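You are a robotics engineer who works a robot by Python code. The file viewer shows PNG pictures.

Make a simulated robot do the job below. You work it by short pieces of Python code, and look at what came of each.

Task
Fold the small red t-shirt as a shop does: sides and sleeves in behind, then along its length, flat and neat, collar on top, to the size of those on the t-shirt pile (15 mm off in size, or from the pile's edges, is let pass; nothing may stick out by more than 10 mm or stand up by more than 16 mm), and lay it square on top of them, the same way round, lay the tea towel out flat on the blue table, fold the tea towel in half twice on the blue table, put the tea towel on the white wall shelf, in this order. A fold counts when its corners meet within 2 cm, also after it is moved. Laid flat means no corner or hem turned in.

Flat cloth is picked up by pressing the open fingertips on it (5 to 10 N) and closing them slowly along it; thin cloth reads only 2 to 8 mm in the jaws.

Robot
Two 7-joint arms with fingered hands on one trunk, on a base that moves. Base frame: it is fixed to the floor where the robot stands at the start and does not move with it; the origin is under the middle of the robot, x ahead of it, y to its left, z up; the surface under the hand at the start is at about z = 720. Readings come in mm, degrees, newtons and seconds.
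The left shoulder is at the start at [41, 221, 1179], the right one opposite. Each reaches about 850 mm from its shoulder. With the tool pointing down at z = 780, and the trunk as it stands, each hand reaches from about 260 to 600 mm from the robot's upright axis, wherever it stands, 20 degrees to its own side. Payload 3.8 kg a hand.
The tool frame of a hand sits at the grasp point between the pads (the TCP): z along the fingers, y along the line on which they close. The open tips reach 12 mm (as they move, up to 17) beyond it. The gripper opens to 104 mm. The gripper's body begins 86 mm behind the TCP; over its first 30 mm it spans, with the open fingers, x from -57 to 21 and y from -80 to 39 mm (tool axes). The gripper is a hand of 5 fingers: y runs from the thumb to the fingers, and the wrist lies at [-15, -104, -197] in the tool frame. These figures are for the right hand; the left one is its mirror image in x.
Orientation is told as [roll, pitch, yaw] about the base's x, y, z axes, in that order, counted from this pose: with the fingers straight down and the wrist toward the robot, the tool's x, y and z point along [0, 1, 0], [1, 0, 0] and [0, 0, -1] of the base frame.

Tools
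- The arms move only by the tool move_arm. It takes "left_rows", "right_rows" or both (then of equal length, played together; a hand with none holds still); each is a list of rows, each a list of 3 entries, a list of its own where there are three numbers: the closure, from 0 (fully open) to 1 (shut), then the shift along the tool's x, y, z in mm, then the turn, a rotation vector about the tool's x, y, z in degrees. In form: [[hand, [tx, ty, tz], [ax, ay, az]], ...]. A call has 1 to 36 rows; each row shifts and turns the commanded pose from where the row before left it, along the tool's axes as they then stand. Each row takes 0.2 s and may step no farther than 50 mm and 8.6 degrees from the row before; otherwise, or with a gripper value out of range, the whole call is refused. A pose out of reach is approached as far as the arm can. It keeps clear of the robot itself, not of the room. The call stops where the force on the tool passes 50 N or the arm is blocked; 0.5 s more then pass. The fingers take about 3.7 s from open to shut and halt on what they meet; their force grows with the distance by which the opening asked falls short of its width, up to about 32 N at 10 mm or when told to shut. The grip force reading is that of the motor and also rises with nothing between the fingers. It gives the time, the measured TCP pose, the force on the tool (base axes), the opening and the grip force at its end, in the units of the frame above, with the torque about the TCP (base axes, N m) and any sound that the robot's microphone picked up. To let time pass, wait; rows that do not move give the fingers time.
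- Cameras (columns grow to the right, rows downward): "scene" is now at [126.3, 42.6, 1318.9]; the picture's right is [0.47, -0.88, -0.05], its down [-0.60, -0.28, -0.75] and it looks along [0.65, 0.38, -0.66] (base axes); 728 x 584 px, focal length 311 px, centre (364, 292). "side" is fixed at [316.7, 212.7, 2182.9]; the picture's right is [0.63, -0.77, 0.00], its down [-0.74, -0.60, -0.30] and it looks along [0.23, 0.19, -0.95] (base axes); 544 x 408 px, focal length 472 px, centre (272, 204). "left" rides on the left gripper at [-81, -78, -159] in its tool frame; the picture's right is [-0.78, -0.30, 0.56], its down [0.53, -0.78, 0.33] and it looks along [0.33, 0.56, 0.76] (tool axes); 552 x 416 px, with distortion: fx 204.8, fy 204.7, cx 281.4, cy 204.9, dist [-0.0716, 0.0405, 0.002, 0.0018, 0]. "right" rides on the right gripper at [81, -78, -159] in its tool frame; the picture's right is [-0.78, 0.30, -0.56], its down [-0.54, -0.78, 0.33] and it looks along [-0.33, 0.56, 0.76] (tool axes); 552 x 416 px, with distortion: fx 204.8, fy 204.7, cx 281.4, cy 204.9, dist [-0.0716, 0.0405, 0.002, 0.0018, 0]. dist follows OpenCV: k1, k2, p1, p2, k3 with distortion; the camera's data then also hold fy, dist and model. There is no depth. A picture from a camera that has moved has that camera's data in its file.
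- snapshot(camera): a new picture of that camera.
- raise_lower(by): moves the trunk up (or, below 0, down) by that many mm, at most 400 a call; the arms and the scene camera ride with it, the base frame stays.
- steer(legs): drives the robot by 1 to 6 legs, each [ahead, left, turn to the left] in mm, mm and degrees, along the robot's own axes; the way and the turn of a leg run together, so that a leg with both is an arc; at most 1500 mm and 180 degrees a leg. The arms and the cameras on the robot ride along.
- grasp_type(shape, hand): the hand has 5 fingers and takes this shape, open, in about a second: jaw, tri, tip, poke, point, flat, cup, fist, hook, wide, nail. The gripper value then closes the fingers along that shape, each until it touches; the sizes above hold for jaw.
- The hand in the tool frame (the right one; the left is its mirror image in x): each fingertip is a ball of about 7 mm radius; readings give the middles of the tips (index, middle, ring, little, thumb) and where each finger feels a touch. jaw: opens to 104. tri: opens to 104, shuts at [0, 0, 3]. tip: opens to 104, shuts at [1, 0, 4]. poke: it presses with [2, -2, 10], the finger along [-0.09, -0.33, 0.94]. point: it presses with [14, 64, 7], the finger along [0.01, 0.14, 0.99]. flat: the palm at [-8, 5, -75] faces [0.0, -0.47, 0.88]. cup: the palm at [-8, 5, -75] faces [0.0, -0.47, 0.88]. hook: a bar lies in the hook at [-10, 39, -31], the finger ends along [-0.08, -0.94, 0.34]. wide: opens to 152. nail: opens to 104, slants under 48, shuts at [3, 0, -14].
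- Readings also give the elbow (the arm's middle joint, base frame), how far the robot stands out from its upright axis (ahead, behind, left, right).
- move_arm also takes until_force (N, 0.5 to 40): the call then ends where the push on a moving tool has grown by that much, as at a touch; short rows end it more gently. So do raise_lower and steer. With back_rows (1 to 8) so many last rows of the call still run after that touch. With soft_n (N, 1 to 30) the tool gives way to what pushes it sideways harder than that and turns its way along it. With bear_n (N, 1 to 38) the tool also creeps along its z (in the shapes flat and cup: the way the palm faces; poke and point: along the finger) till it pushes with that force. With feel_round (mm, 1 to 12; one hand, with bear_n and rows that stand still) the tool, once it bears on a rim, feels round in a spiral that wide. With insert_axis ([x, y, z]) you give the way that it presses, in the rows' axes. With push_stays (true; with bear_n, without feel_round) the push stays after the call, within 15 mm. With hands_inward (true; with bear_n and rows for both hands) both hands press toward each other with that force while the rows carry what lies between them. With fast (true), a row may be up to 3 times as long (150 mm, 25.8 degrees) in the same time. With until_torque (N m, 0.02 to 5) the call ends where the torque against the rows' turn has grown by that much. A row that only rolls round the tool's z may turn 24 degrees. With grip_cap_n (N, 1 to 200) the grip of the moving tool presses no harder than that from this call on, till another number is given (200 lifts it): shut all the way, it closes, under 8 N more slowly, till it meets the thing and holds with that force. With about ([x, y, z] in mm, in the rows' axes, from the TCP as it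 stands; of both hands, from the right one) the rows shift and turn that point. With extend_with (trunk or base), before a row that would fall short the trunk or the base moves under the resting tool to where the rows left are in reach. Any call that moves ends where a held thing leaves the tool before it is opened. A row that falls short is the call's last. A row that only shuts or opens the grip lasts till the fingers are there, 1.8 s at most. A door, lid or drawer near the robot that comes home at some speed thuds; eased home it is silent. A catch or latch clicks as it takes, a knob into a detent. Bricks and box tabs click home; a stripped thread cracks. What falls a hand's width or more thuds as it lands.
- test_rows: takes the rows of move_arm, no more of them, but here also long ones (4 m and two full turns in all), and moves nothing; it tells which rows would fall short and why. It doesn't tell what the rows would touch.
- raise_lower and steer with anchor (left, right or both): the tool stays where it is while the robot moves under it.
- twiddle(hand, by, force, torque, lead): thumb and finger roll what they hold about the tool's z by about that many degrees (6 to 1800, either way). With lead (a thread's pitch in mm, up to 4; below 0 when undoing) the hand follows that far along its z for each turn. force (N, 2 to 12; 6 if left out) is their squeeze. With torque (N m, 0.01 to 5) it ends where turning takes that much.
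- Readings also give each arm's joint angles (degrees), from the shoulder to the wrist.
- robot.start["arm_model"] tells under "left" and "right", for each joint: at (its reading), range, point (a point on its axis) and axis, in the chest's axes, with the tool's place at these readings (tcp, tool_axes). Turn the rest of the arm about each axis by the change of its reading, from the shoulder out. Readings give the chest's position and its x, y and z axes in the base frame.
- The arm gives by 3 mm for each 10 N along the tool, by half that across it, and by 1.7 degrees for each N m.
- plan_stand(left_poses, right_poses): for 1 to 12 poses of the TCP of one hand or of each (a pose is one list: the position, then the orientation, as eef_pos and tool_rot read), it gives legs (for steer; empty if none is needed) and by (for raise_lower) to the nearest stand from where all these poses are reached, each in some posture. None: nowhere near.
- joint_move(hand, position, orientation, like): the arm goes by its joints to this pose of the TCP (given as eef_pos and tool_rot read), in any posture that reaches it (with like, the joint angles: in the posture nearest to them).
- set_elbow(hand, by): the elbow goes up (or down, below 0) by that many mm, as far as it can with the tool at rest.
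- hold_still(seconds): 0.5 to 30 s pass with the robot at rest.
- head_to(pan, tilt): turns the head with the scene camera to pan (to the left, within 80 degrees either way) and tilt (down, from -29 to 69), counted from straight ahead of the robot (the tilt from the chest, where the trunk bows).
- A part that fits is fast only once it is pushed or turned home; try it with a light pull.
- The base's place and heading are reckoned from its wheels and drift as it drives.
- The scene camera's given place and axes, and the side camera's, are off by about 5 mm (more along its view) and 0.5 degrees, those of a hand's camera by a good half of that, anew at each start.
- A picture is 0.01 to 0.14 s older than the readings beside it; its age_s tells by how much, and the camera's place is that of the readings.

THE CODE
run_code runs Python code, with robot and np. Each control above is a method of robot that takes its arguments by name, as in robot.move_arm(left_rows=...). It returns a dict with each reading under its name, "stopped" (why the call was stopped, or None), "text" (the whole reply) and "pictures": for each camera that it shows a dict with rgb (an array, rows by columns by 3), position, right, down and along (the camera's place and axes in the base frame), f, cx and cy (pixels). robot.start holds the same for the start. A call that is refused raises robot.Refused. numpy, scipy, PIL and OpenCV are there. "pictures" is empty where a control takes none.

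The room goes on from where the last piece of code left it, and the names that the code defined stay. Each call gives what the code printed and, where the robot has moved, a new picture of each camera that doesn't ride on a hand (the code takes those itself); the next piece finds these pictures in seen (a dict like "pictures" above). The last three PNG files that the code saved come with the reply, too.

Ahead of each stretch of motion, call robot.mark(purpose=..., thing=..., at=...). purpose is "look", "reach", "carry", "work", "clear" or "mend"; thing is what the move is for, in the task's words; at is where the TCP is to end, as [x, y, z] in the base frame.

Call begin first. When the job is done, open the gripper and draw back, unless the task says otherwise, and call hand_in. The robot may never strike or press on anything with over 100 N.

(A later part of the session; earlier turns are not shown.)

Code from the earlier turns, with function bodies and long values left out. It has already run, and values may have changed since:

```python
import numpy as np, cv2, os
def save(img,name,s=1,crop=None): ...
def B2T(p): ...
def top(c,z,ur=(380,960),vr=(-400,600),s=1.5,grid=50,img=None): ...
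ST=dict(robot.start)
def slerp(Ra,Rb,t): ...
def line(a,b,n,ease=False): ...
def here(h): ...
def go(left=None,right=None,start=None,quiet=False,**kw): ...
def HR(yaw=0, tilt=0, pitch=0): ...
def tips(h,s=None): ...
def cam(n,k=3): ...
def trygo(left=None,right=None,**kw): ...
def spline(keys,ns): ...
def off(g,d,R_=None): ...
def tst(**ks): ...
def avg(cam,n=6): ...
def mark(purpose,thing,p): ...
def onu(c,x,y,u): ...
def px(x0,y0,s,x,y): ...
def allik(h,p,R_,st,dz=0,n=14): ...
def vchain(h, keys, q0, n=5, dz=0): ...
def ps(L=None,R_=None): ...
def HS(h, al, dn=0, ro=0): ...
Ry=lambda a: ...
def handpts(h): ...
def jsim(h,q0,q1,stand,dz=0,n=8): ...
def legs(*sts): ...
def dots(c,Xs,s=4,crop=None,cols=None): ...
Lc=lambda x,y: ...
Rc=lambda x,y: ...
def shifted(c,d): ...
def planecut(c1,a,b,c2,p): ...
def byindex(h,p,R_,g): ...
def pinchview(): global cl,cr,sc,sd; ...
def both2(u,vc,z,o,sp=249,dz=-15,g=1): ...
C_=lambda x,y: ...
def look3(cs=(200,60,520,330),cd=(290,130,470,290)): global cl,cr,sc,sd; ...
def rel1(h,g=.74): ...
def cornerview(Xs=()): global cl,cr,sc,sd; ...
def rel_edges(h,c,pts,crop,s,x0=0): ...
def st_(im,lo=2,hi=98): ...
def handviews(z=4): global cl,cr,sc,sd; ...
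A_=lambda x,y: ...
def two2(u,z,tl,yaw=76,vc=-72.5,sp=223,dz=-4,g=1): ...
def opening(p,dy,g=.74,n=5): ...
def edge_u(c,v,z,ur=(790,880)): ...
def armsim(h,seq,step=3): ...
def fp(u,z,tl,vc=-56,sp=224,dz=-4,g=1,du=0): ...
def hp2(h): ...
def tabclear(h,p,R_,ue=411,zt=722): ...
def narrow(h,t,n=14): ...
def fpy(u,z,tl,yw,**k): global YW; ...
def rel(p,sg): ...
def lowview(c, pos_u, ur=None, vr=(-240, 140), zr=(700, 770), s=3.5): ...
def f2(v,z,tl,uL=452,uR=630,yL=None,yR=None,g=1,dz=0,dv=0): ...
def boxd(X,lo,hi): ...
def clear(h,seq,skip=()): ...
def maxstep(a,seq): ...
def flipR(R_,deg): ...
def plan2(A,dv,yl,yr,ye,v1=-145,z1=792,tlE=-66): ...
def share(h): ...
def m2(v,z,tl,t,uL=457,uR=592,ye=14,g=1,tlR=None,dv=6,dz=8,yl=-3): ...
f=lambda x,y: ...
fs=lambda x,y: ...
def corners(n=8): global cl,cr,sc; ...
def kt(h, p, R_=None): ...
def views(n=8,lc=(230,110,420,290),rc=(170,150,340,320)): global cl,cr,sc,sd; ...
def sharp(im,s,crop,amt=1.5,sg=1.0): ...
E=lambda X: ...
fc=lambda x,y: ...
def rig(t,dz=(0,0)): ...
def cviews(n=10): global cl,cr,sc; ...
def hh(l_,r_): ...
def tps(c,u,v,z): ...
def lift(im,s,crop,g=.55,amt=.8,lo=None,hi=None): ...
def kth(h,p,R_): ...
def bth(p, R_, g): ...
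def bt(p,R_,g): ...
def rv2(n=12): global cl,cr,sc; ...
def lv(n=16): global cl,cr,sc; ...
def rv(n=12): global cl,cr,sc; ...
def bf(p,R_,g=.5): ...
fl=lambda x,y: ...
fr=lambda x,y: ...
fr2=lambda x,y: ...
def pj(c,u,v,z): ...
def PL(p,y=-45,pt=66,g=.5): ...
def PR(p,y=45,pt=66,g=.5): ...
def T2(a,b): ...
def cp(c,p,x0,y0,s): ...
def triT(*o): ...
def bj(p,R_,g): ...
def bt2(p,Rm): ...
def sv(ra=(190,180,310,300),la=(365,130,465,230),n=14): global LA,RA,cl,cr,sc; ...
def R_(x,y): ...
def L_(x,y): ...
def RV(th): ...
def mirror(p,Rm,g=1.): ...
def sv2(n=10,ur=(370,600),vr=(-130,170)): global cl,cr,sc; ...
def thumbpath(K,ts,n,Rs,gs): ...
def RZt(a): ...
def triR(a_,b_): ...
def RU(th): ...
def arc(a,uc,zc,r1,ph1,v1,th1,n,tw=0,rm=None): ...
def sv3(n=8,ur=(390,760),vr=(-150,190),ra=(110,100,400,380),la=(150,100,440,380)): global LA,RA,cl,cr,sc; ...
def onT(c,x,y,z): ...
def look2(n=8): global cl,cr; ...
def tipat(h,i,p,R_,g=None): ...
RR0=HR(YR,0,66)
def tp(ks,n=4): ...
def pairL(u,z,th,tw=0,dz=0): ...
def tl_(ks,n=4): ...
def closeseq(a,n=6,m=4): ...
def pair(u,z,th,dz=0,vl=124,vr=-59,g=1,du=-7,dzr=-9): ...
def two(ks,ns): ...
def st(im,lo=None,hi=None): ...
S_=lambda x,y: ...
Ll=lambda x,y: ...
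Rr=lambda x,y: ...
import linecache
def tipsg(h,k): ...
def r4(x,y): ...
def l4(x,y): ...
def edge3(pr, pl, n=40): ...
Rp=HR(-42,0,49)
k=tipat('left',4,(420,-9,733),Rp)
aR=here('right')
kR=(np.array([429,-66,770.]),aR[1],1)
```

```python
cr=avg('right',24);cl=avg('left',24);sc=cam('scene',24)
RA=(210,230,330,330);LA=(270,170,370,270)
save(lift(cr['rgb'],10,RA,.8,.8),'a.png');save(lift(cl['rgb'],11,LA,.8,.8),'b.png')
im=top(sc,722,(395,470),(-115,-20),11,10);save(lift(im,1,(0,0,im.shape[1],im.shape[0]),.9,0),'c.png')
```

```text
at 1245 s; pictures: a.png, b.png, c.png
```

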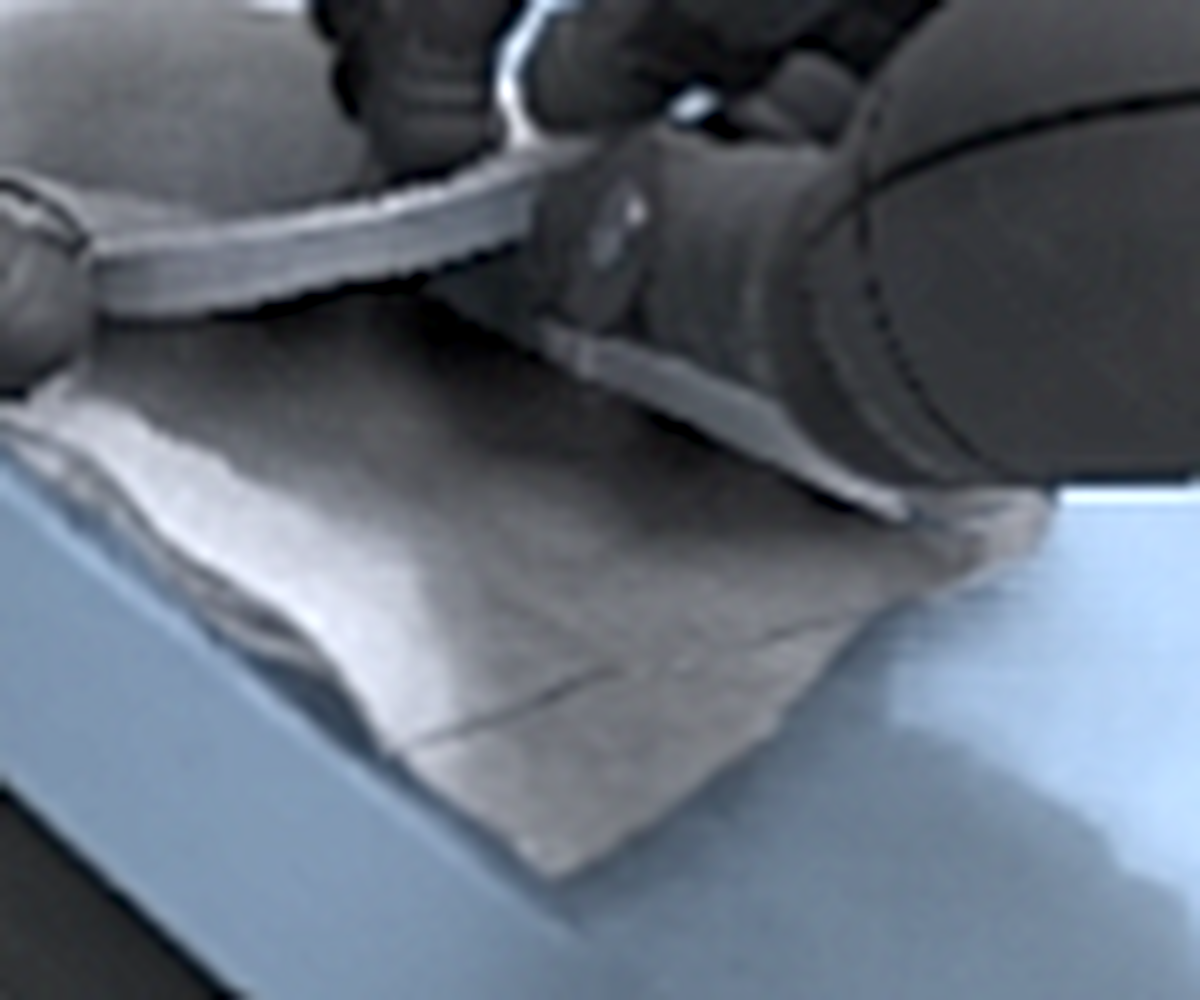

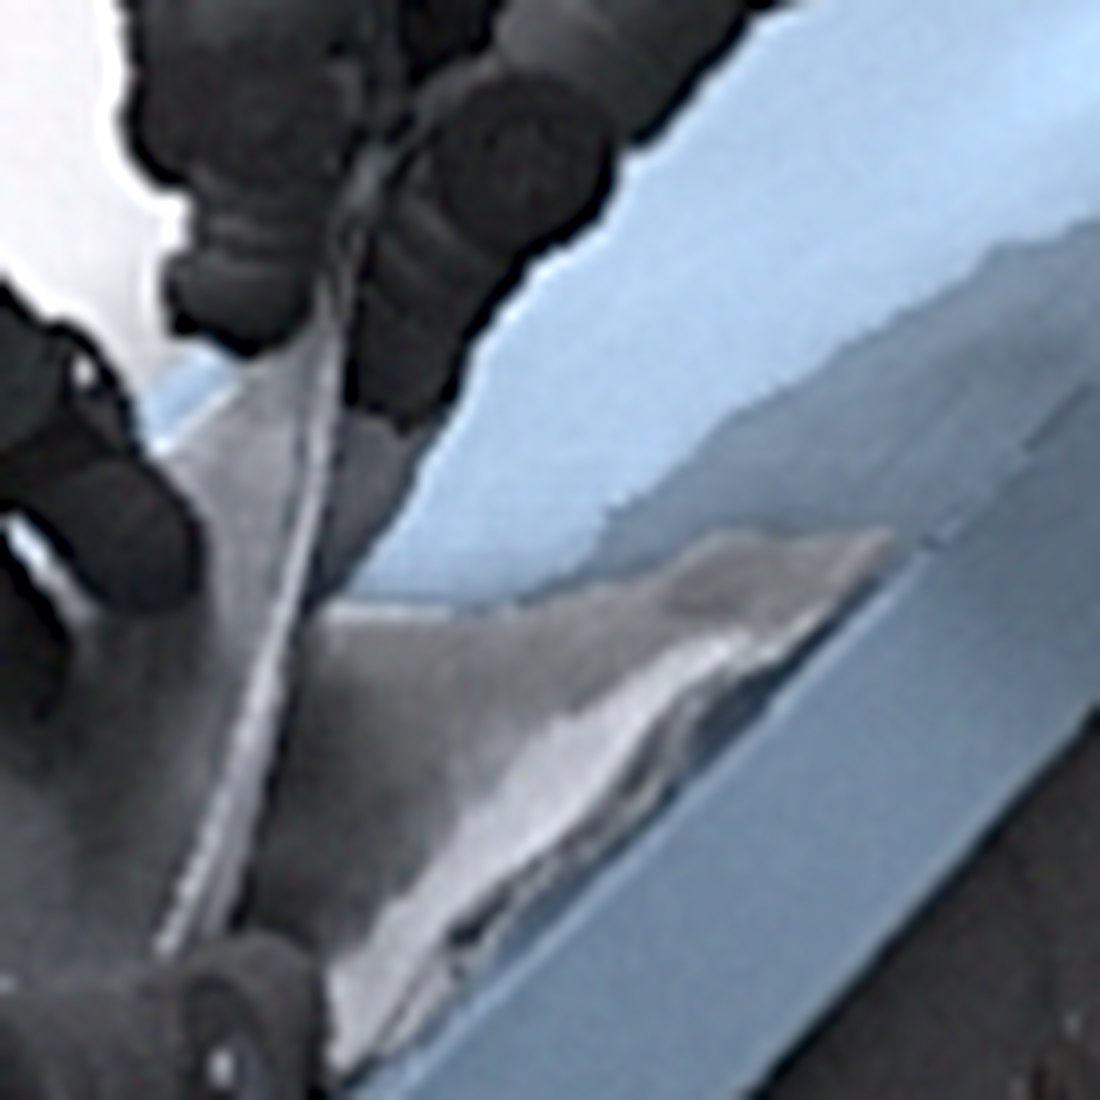

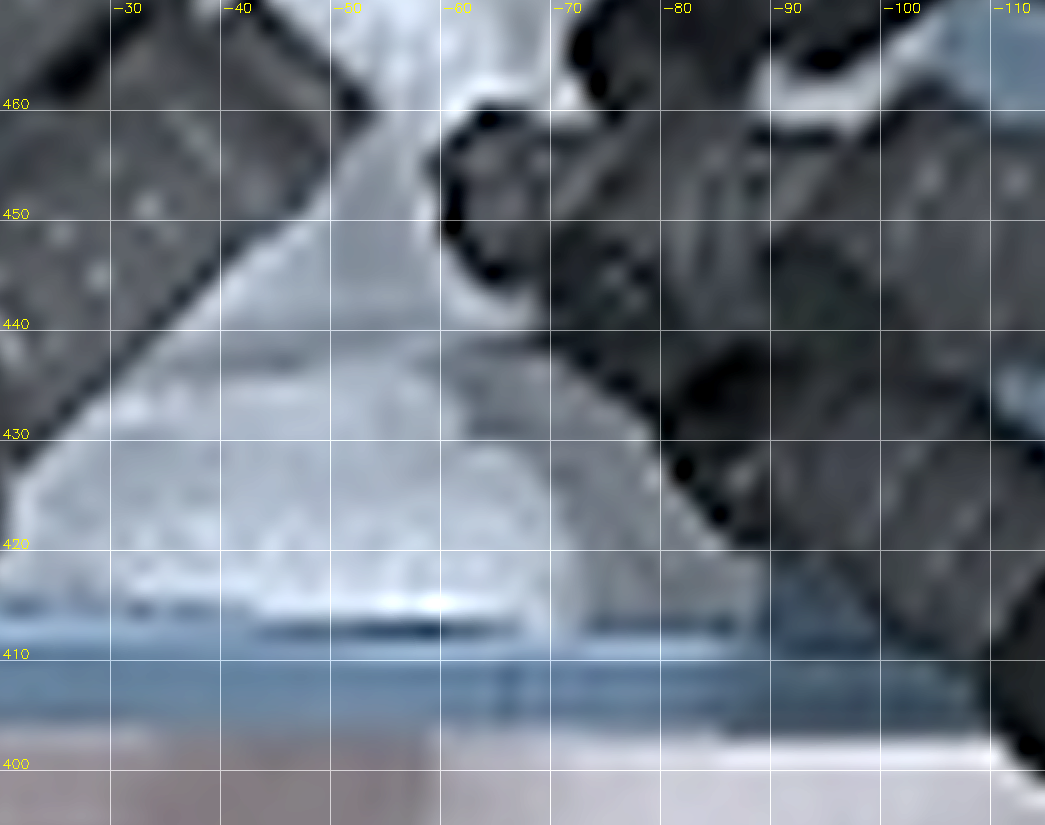

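```python
print('scene cam',B2T(sc['position']).round(1))
for z in (716,718,720):print(z,onT(*R_(400,755),z),onT(*R_(555,878),z))
print('tri A',triT(R_(400,755),L_(785,645)),'B',triT(R_(555,878),L_(895,533)))
def s2(u,v,z0,z):
    c=B2T(sc['position']);p=np.array([u,v,z0]);return (c+(p-c)*(c[2]-z)/(c[2]-z0)).round(1)
print('edge',s2(439,-62,722,767),s2(436.5,-38,722,752),'index tip',s2(452,-66,722,775))
print(tips('right').round(1))
print('L3 edge',triT(R_(530,165),L_(335,330)),triT(R_(300,225),L_(270,680)))
```

```text
scene cam [ 209.5   47.8 1296.6]
716 [408.9 -75.8 716. ] [408.7 -92.7 716. ]
718 [405.5 -77.2 718. ] [405.3 -93.7 718. ]
720 [402.1 -78.5 720. ] [401.9 -94.7 720. ]
tri A (array([416.7, -72.9, 720. ]), [7.5, 7.5]) B (array([416.7, -90.2, 720. ]), [7.6, 7.6])
edge [421.  -53.4 767. ] [424.6 -33.5 752. ] index tip [429.6 -55.5 775. ]
[[ 427.3  -58.8  772.1]
 [ 440.9  -71.5  768.3]
 [ 449.   -85.4  764.6]
 [ 454.3 -104.4  771.3]
 [ 426.2  -67.4  760. ]]
L3 edge (array([423.9, -56.6, 768.3]), [6.6, 6.6]) (array([429.2, -33.7, 748.2]), [5.5, 5.5])
at 1245 s; pictures: none, as the robot has not moved
```

```python
aR=here('right');Rr=RV(3)@RR0
k1=(np.array([421.,-62.5,756]),RV(9)@RR0,1);k2=(np.array([420.5,-61.5,741]),Rr,1)
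mark('work','tea towel',k2[0]-[0,0,6])
print(clear('right',[k1,k2,off(k2,(0,0,-7))]))
r=trygo(right=spline([aR,k1,k2],[4,4]),quiet=True)
if r:
    r=go(right=line(k2,off(k2,(0,0,-11)),4),until_force=2)
print(tips('right').round(1)[4]);sv3(10,(370,600),(-130,180))
```

```text
{'table': (-4, 2, 1)}
t 1248.5 stopped stopped in row 4 (right hand): the force on the tool changed by as much as was asked; the commanded pose now lies on the row's line, as far along as the tool got
  left T [429.4 -16.9 752.5] rpyT [ -0.1 -49.  -42. ] F [ 1.5 -2.3  3.4] w 32.0 gf 0.0 q [ 29.  38. -91. 103.  93.  41. -60.] elb [217. 426. 954.]
  right T [420.9 -61.2 735.2] rpyT [  5.1 -63.9  41.1] F [-0.7  0.1  2. ] w 0.0 gf 4.1 q [ -6.  48. -49.  89.  24.  54.   4.] elb [ 105. -373.  971.]
[420.1 -62.  724.6]
at 1249 s; pictures: scene, side, a.png, b.png, c.png
```

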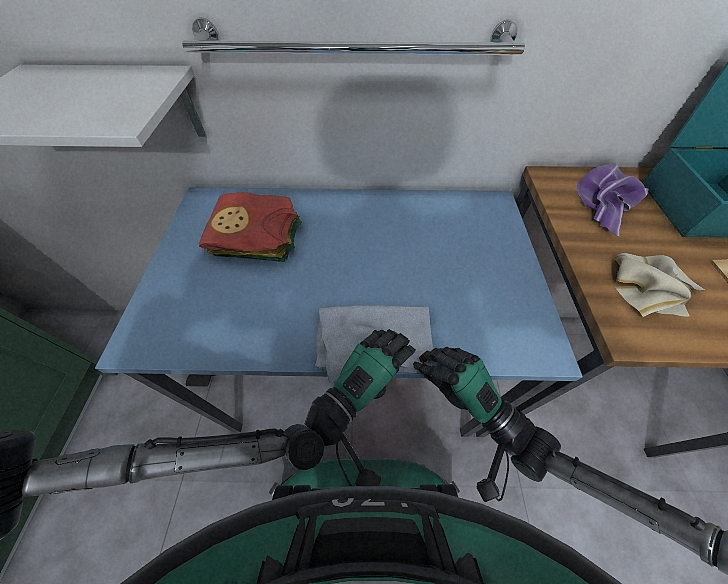

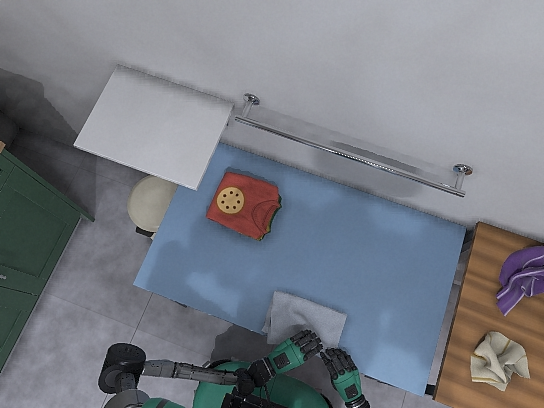

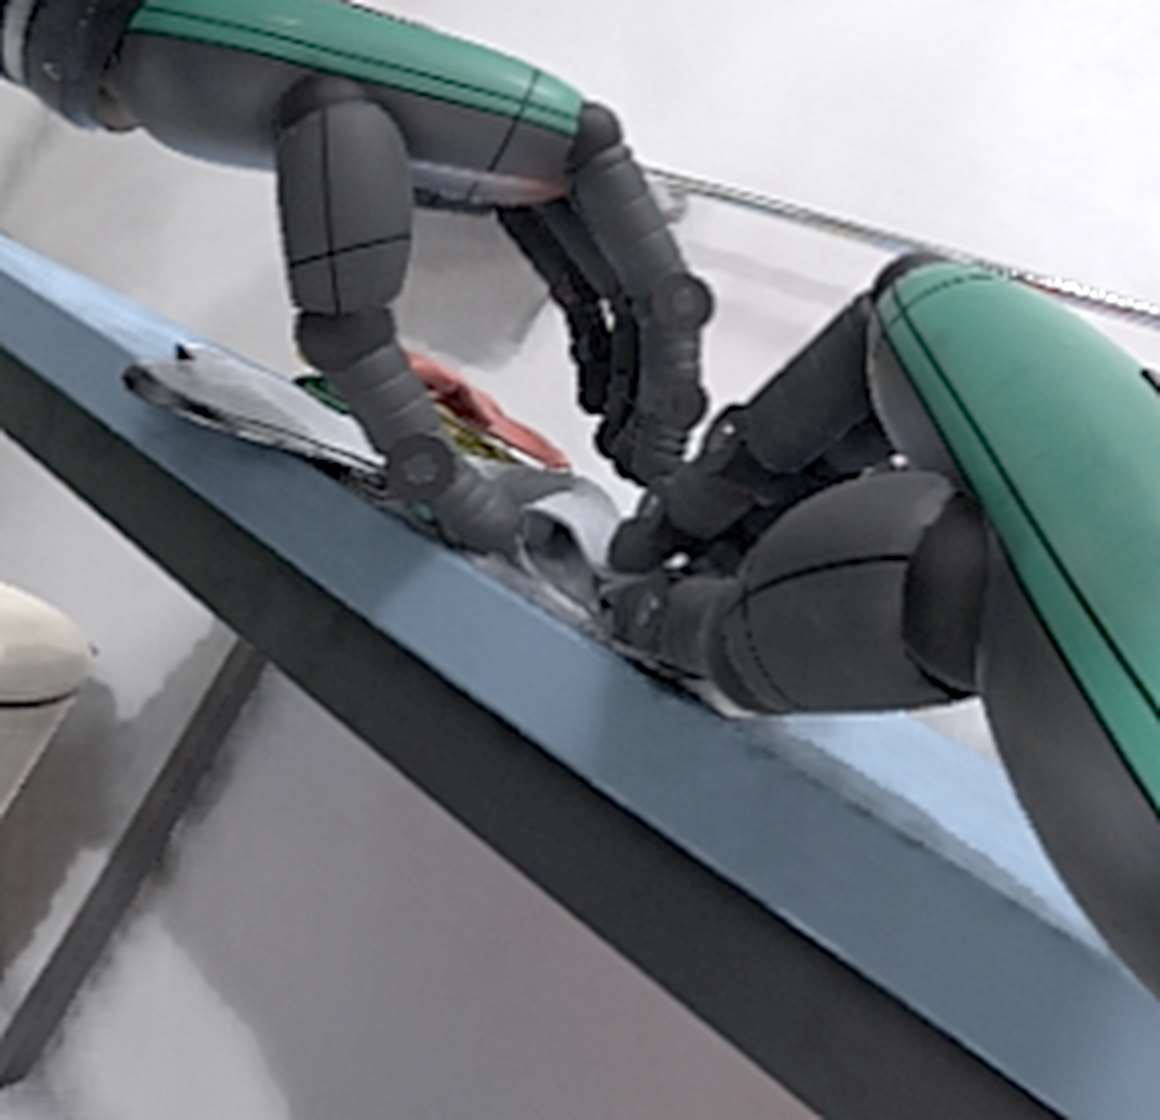

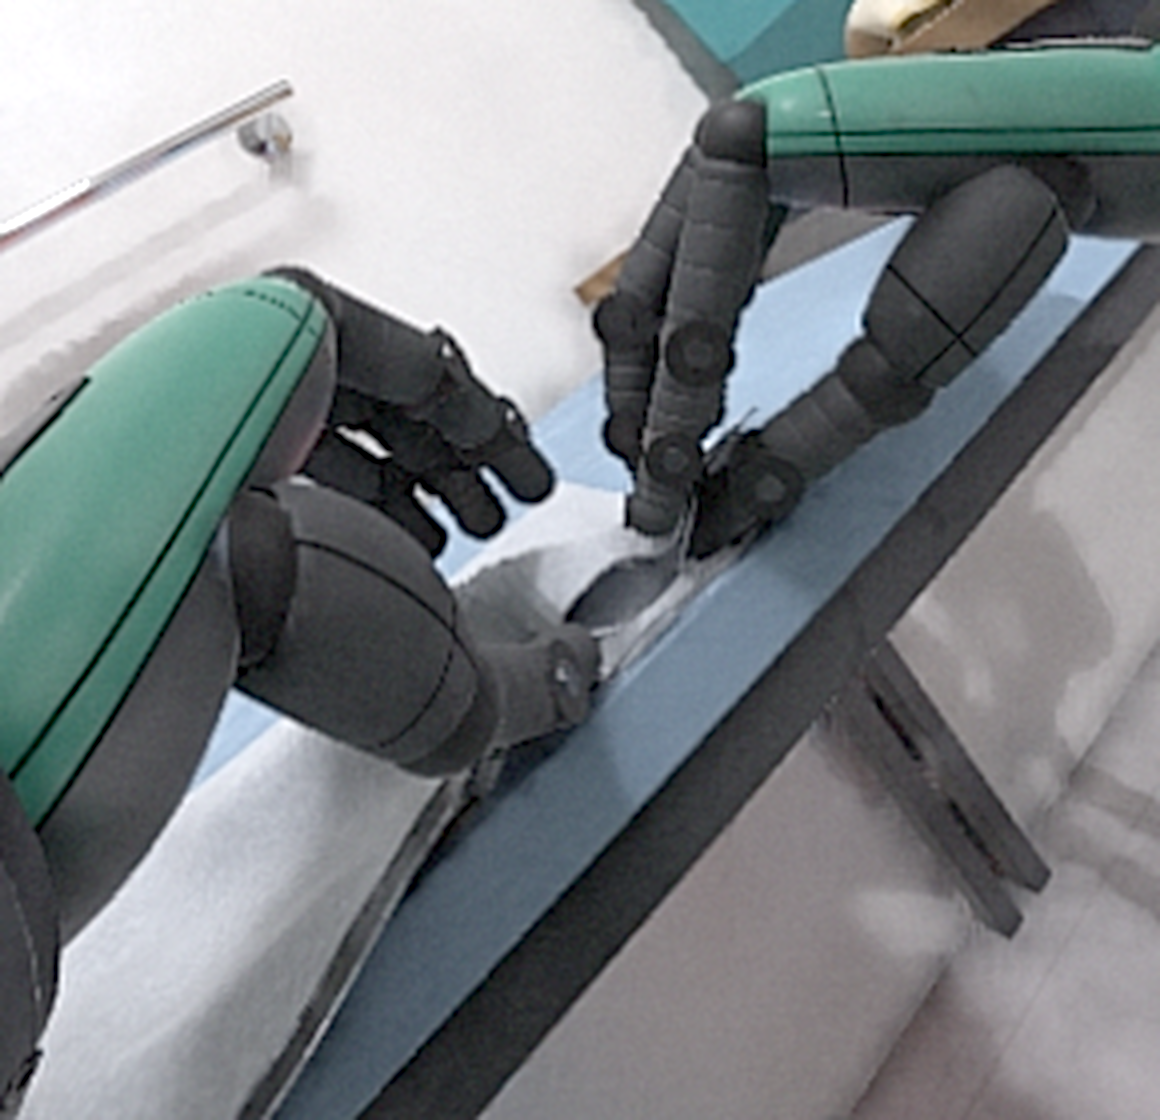

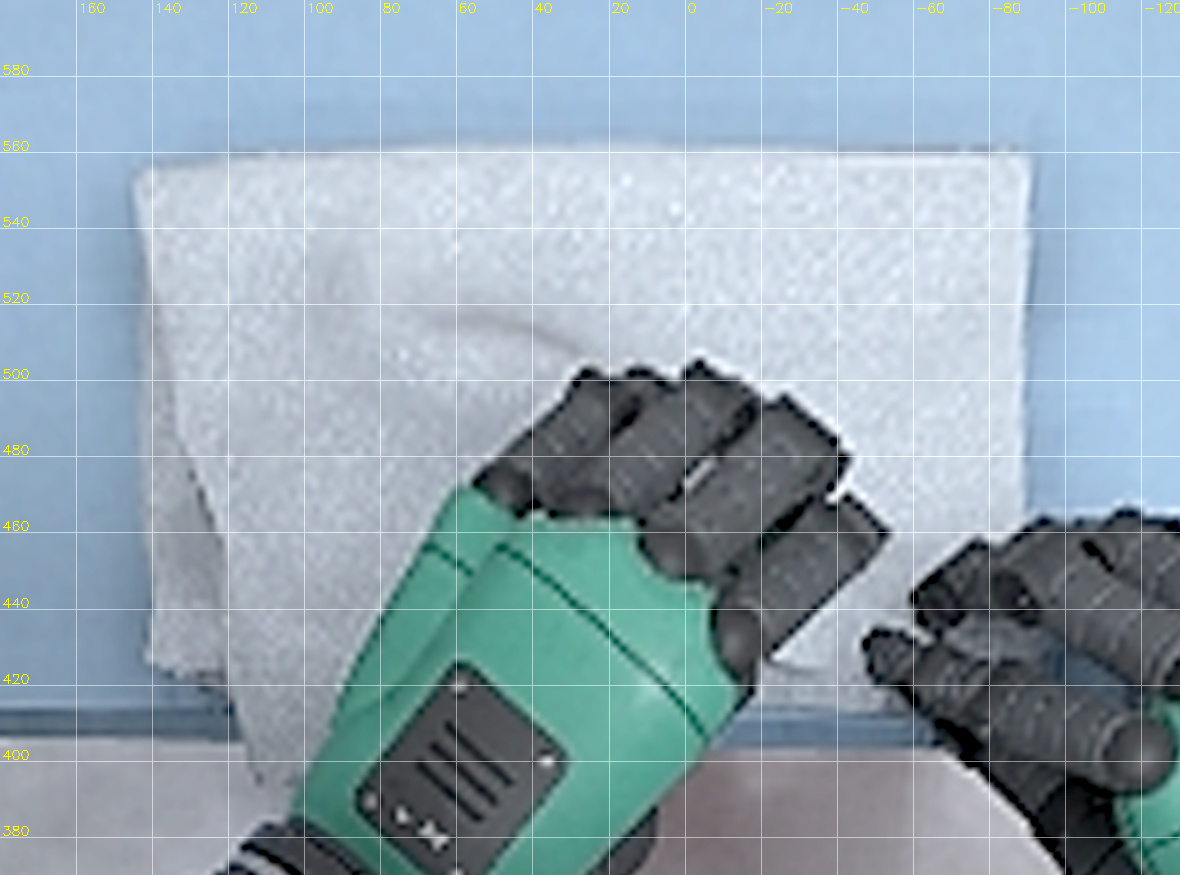

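```python
aL=here('left');t0=tips('left')[4]
k1=off(aL,(-2,1,9));k2=bj((398,12,745),HR(-46,0,51),.72);k3=bj((385,75,750),HR(-50,0,58),.66);k4=bj((392,130,750),HR(-52,0,64),.6)
mark('reach','tea towel',k4[0])
L=spline([aL,k1,k2,k3,k4],[2,3,4,4])
r=trygo(left=L)
sv3(10,(370,600),(-130,180))
```

```text
t 1251.5 stopped None
  left T [397.8 122.6 776.2] rpyT [ -0.7 -63.9 -51.6] F [ 0.9 -2.3  0.7] w 41.0 gf 0.0 q [  36.   58. -103.  100.   54.   61.  -17.] elb [ 205.  503. 1026.]
  right T [421.  -61.2 735.1] rpyT [  5.  -63.8  41.1] F [-0.7 -0.3  2.2] w 0.0 gf 4.0 q [ -6.  48. -49.  89.  24.  54.   4.] elb [ 105. -374.  971.]
at 1252 s; pictures: scene, side, a.png, b.png, c.png
```

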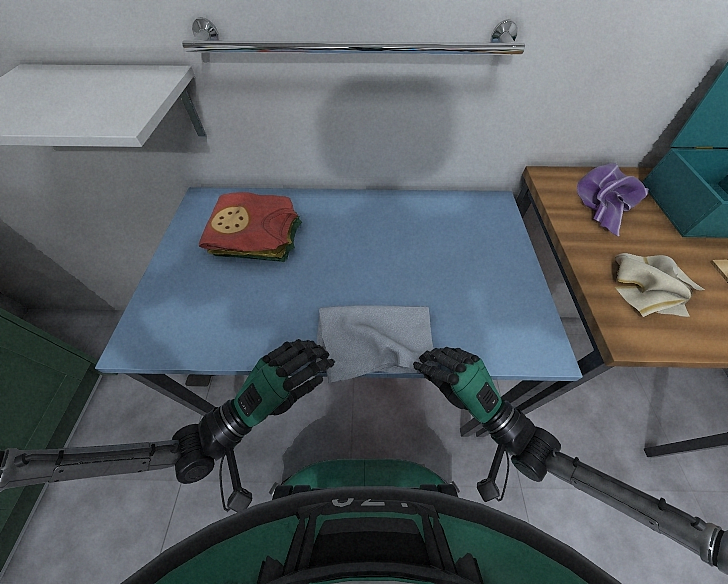

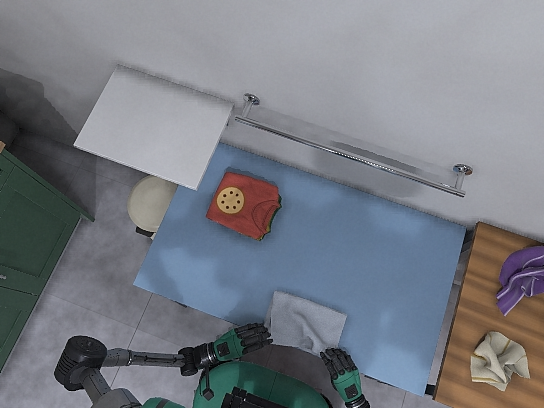

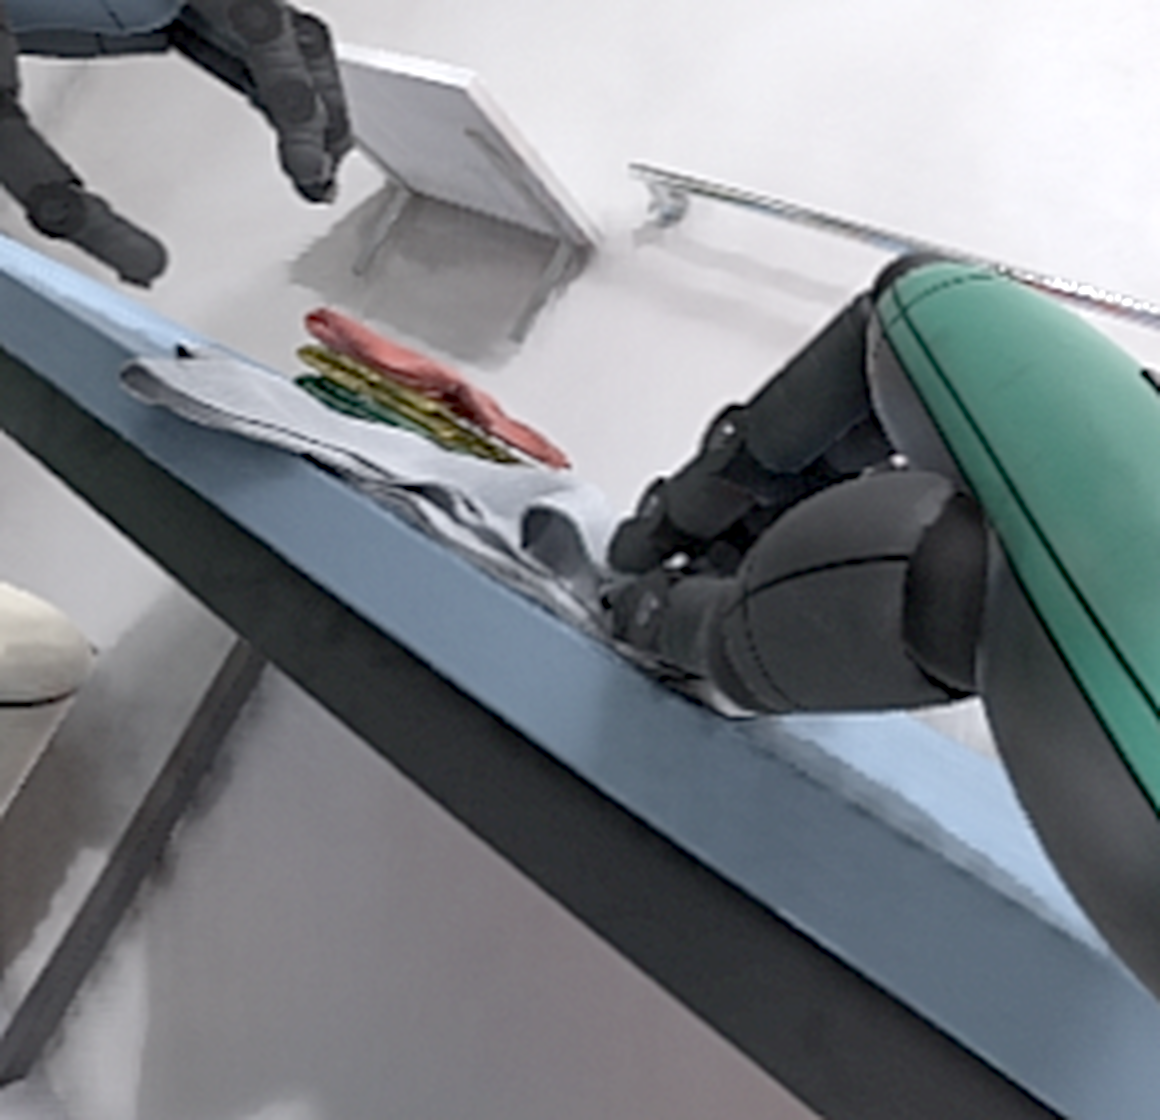

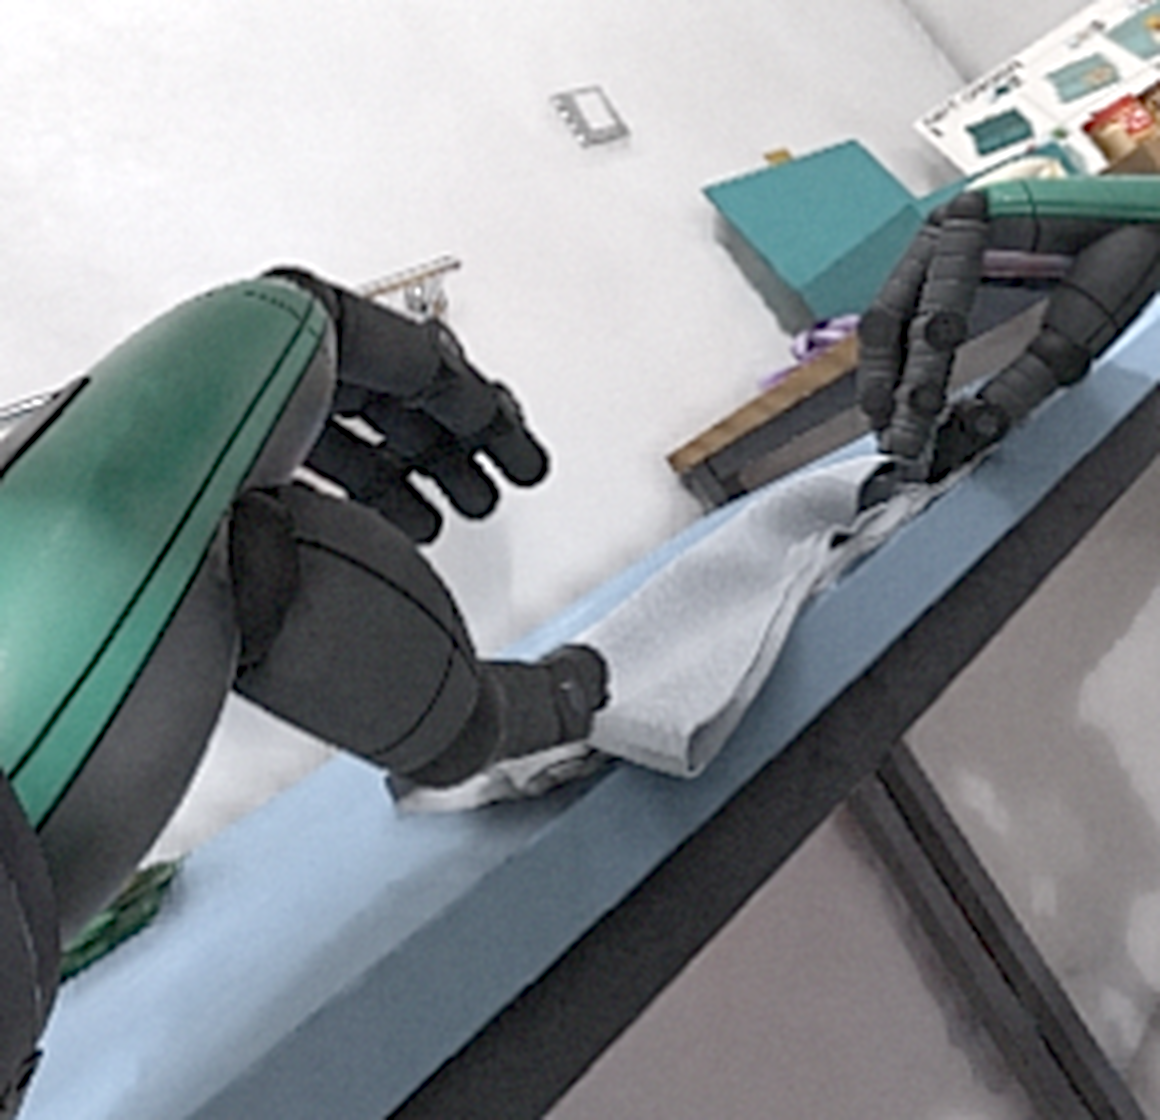

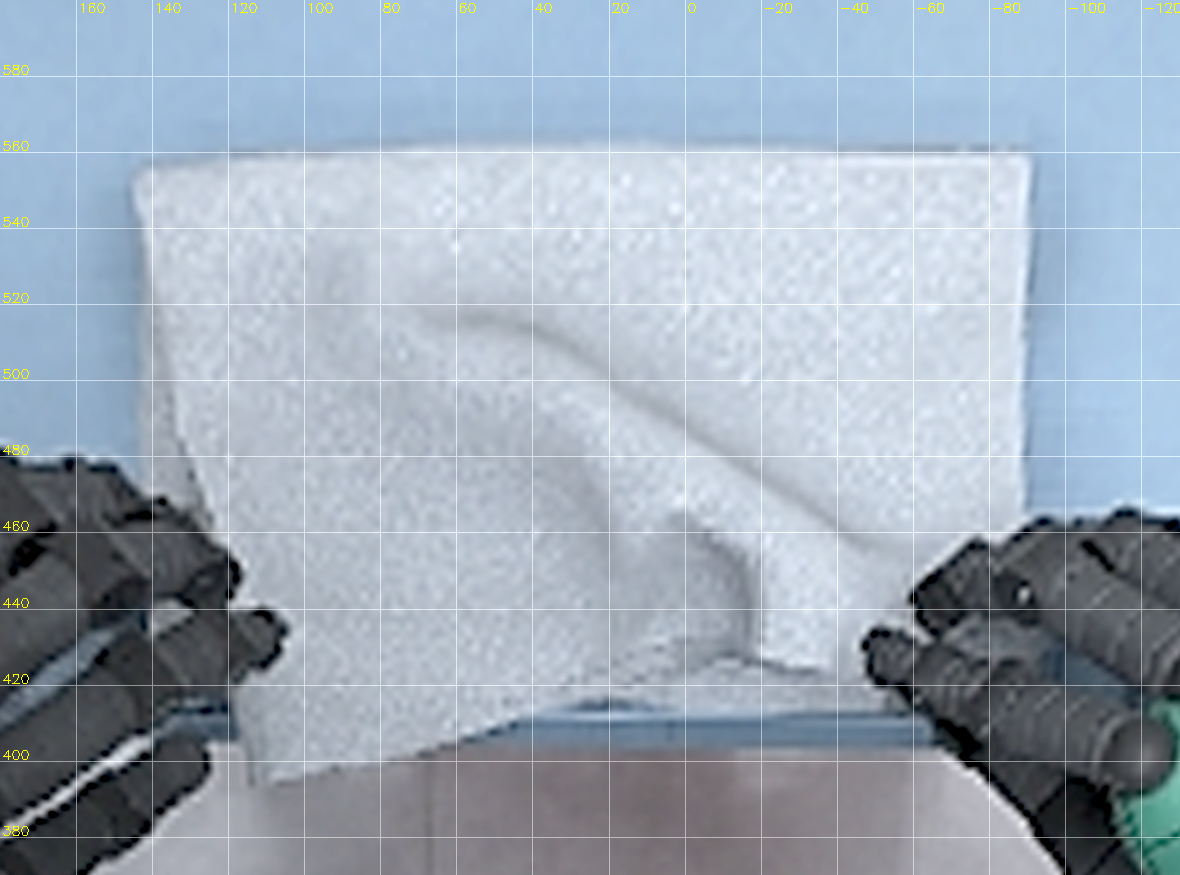

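```python
cr=avg('right',24);cl=avg('left',24)
RA=(130,165,250,255);LA=(240,250,345,320)
save(lift(cr['rgb'],10,RA,.8,.8),'a.png');save(lift(cl['rgb'],11,LA,.8,.8),'b.png')
```

```text
at 1252 s; pictures: a.png, b.png
```

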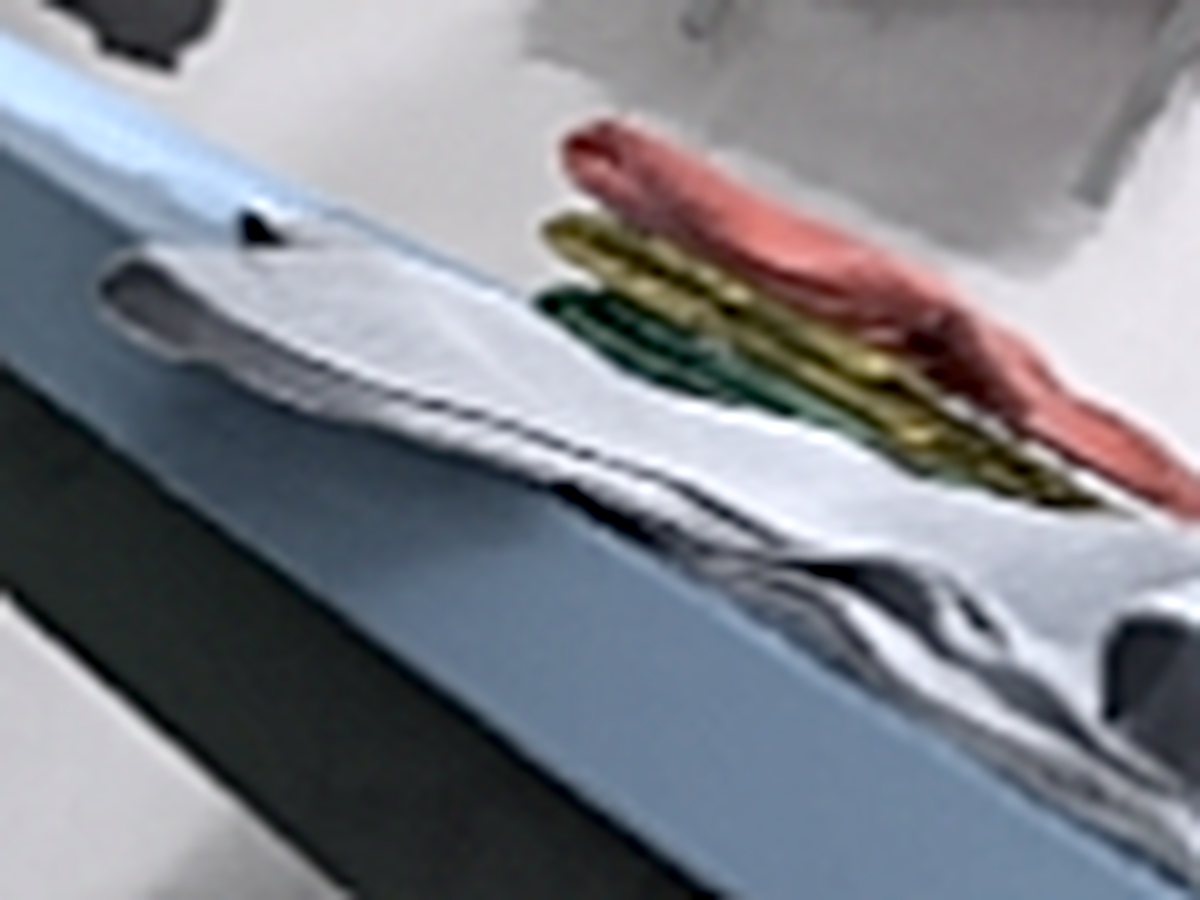

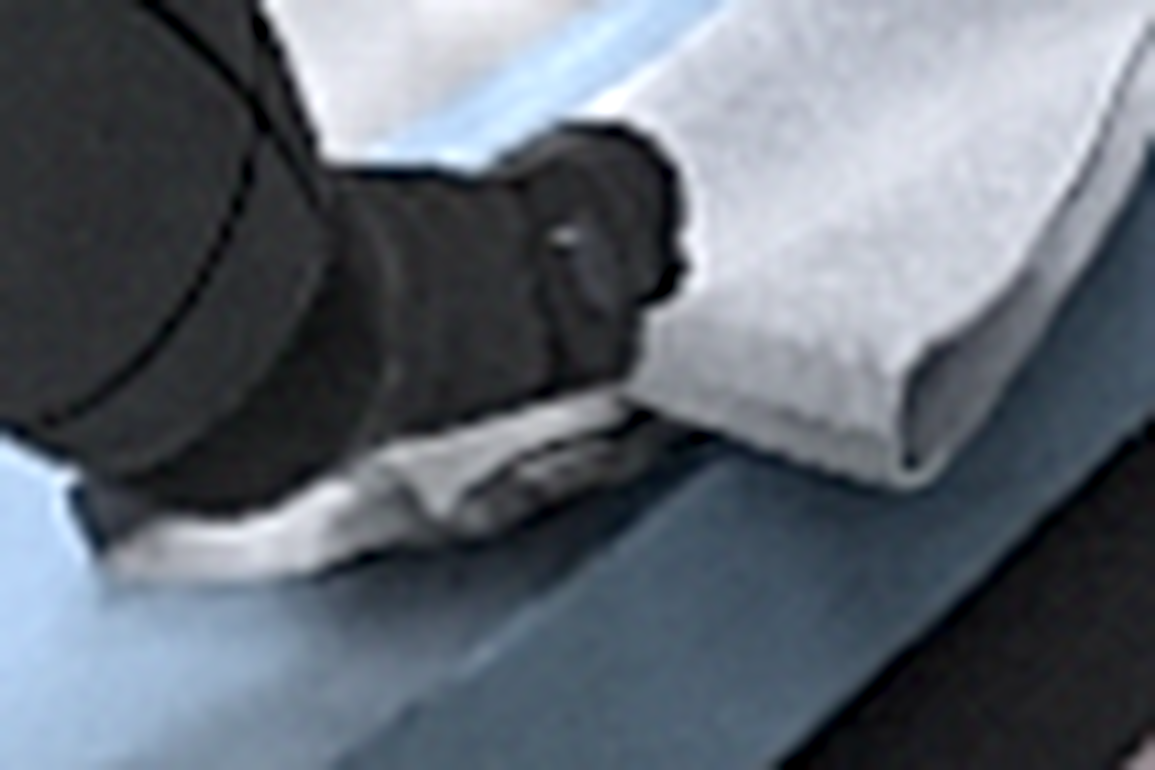

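```python
print('loop top',triT(R_(140,255),L_(905,365)),'loop bottom',triT(R_(110,320),L_(905,482)))
print('bottom corner',triT(R_(245,212),L_(445,520)))
RA2=(110,100,400,380)
print('thumb',triT((cr,*px(110,100,4,140,258)),L_(615,200)),tips('left')[4].round(1))
for n,(x,y) in dict(top=(905,365),bot=(905,482),bc=(445,520),e1=(700,432)).items(): print(n,[onu(*L_(x,y),u).round(1) for u in (391,414,422)])
print(s2(394,111,724,733),s2(426,141,724,729))
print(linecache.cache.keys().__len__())
ks=[k for k in linecache.cache if k.startswith('code')];print(ks[-3:])
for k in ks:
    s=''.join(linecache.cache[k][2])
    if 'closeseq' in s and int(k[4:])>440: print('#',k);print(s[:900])
```

```text
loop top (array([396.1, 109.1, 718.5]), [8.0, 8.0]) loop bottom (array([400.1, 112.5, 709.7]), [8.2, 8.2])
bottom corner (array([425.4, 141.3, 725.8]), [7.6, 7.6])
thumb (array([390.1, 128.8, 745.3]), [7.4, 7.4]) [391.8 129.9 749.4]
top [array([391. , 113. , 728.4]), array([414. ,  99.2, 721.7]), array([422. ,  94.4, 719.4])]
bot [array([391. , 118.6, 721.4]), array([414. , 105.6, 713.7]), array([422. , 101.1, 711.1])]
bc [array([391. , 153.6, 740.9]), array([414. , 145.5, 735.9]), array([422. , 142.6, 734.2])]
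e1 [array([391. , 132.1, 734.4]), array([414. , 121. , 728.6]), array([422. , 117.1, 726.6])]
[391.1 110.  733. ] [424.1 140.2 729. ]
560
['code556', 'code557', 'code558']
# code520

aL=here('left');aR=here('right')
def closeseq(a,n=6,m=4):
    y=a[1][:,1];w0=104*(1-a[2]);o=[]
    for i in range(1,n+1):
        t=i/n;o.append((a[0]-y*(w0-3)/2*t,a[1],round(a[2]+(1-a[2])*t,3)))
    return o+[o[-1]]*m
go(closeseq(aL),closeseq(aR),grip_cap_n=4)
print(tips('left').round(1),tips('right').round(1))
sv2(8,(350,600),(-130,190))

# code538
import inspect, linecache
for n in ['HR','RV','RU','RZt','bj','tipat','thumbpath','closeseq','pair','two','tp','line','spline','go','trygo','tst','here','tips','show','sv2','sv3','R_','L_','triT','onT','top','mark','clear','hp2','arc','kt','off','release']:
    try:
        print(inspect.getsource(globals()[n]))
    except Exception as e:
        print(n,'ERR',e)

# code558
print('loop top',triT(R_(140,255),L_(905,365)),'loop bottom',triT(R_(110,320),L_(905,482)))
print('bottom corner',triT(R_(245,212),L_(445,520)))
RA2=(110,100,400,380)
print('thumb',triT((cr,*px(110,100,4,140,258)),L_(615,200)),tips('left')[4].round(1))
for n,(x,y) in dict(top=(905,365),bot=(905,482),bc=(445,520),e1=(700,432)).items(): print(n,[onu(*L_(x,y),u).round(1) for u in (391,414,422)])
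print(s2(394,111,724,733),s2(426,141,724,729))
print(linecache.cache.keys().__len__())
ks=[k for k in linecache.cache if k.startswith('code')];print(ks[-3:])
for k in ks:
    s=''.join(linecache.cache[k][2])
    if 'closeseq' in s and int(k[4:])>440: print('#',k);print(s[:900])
at 1252 s; pictures: none, as the robot has not moved
```

```python
Rg=HR(-52,0,65)
t0=tips('left')[4];aL=here('left')
mark('reach','tea towel',bj((403.5,102,725),Rg,1)[0])
K=[t0,(382,141,728),(383,130,704),(401,104,703),(403.5,102,712),(403.5,102,724)]
L=thumbpath(K,[0,.22,.42,.7,.85,1],14,lambda t:slerp(aL[1],Rg,min(1,2*t)),([0,.7,1],[.6,.6,.8]))
print(np.array([k[0]+k[1]@np.array([0,-(7.5+np.interp(k[2],[0,.08,.15,.72,.78,1],[99,95.5,88,29,23,0])/2),2.8]) for k in L]).round())
r=trygo(left=L)
if r:
    print(tips('left').round(1));sv3(8,(370,600),(-130,180))
```

```text
[[388. 135. 743.]
 [385. 139. 737.]
 [382. 141. 729.]
 [381. 140. 719.]
 [381. 135. 710.]
 [383. 129. 703.]
 [388. 122. 700.]
 [393. 114. 699.]
 [398. 108. 701.]
 [402. 103. 704.]
 [403. 102. 708.]
 [404. 102. 713.]
 [404. 102. 718.]
 [404. 102. 724.]]
t 1254.8 stopped None
  left T [407.7  97.9 741. ] rpyT [  0.4 -65.1 -52. ] F [ 1.  -2.3  0.9] w 24.2 gf 3.9 q [  35.   48. -103.   90.   55.   64.  -18.] elb [218. 471. 992.]
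  right T [421.  -61.2 735.1] rpyT [  5.  -63.8  41.1] F [-0.7  0.1  2.1] w 0.0 gf 4.1 q [ -6.  48. -49.  89.  24.  54.   4.] elb [ 105. -374.  971.]
[[409.4  85.3 756.3]
 [423.6  95.4 756.3]
 [432.8 109.1 756.2]
 [438.8 127.2 761.6]
 [403.8 101.5 722.3]]
at 1255 s; pictures: scene, side, a.png, b.png, c.png
```

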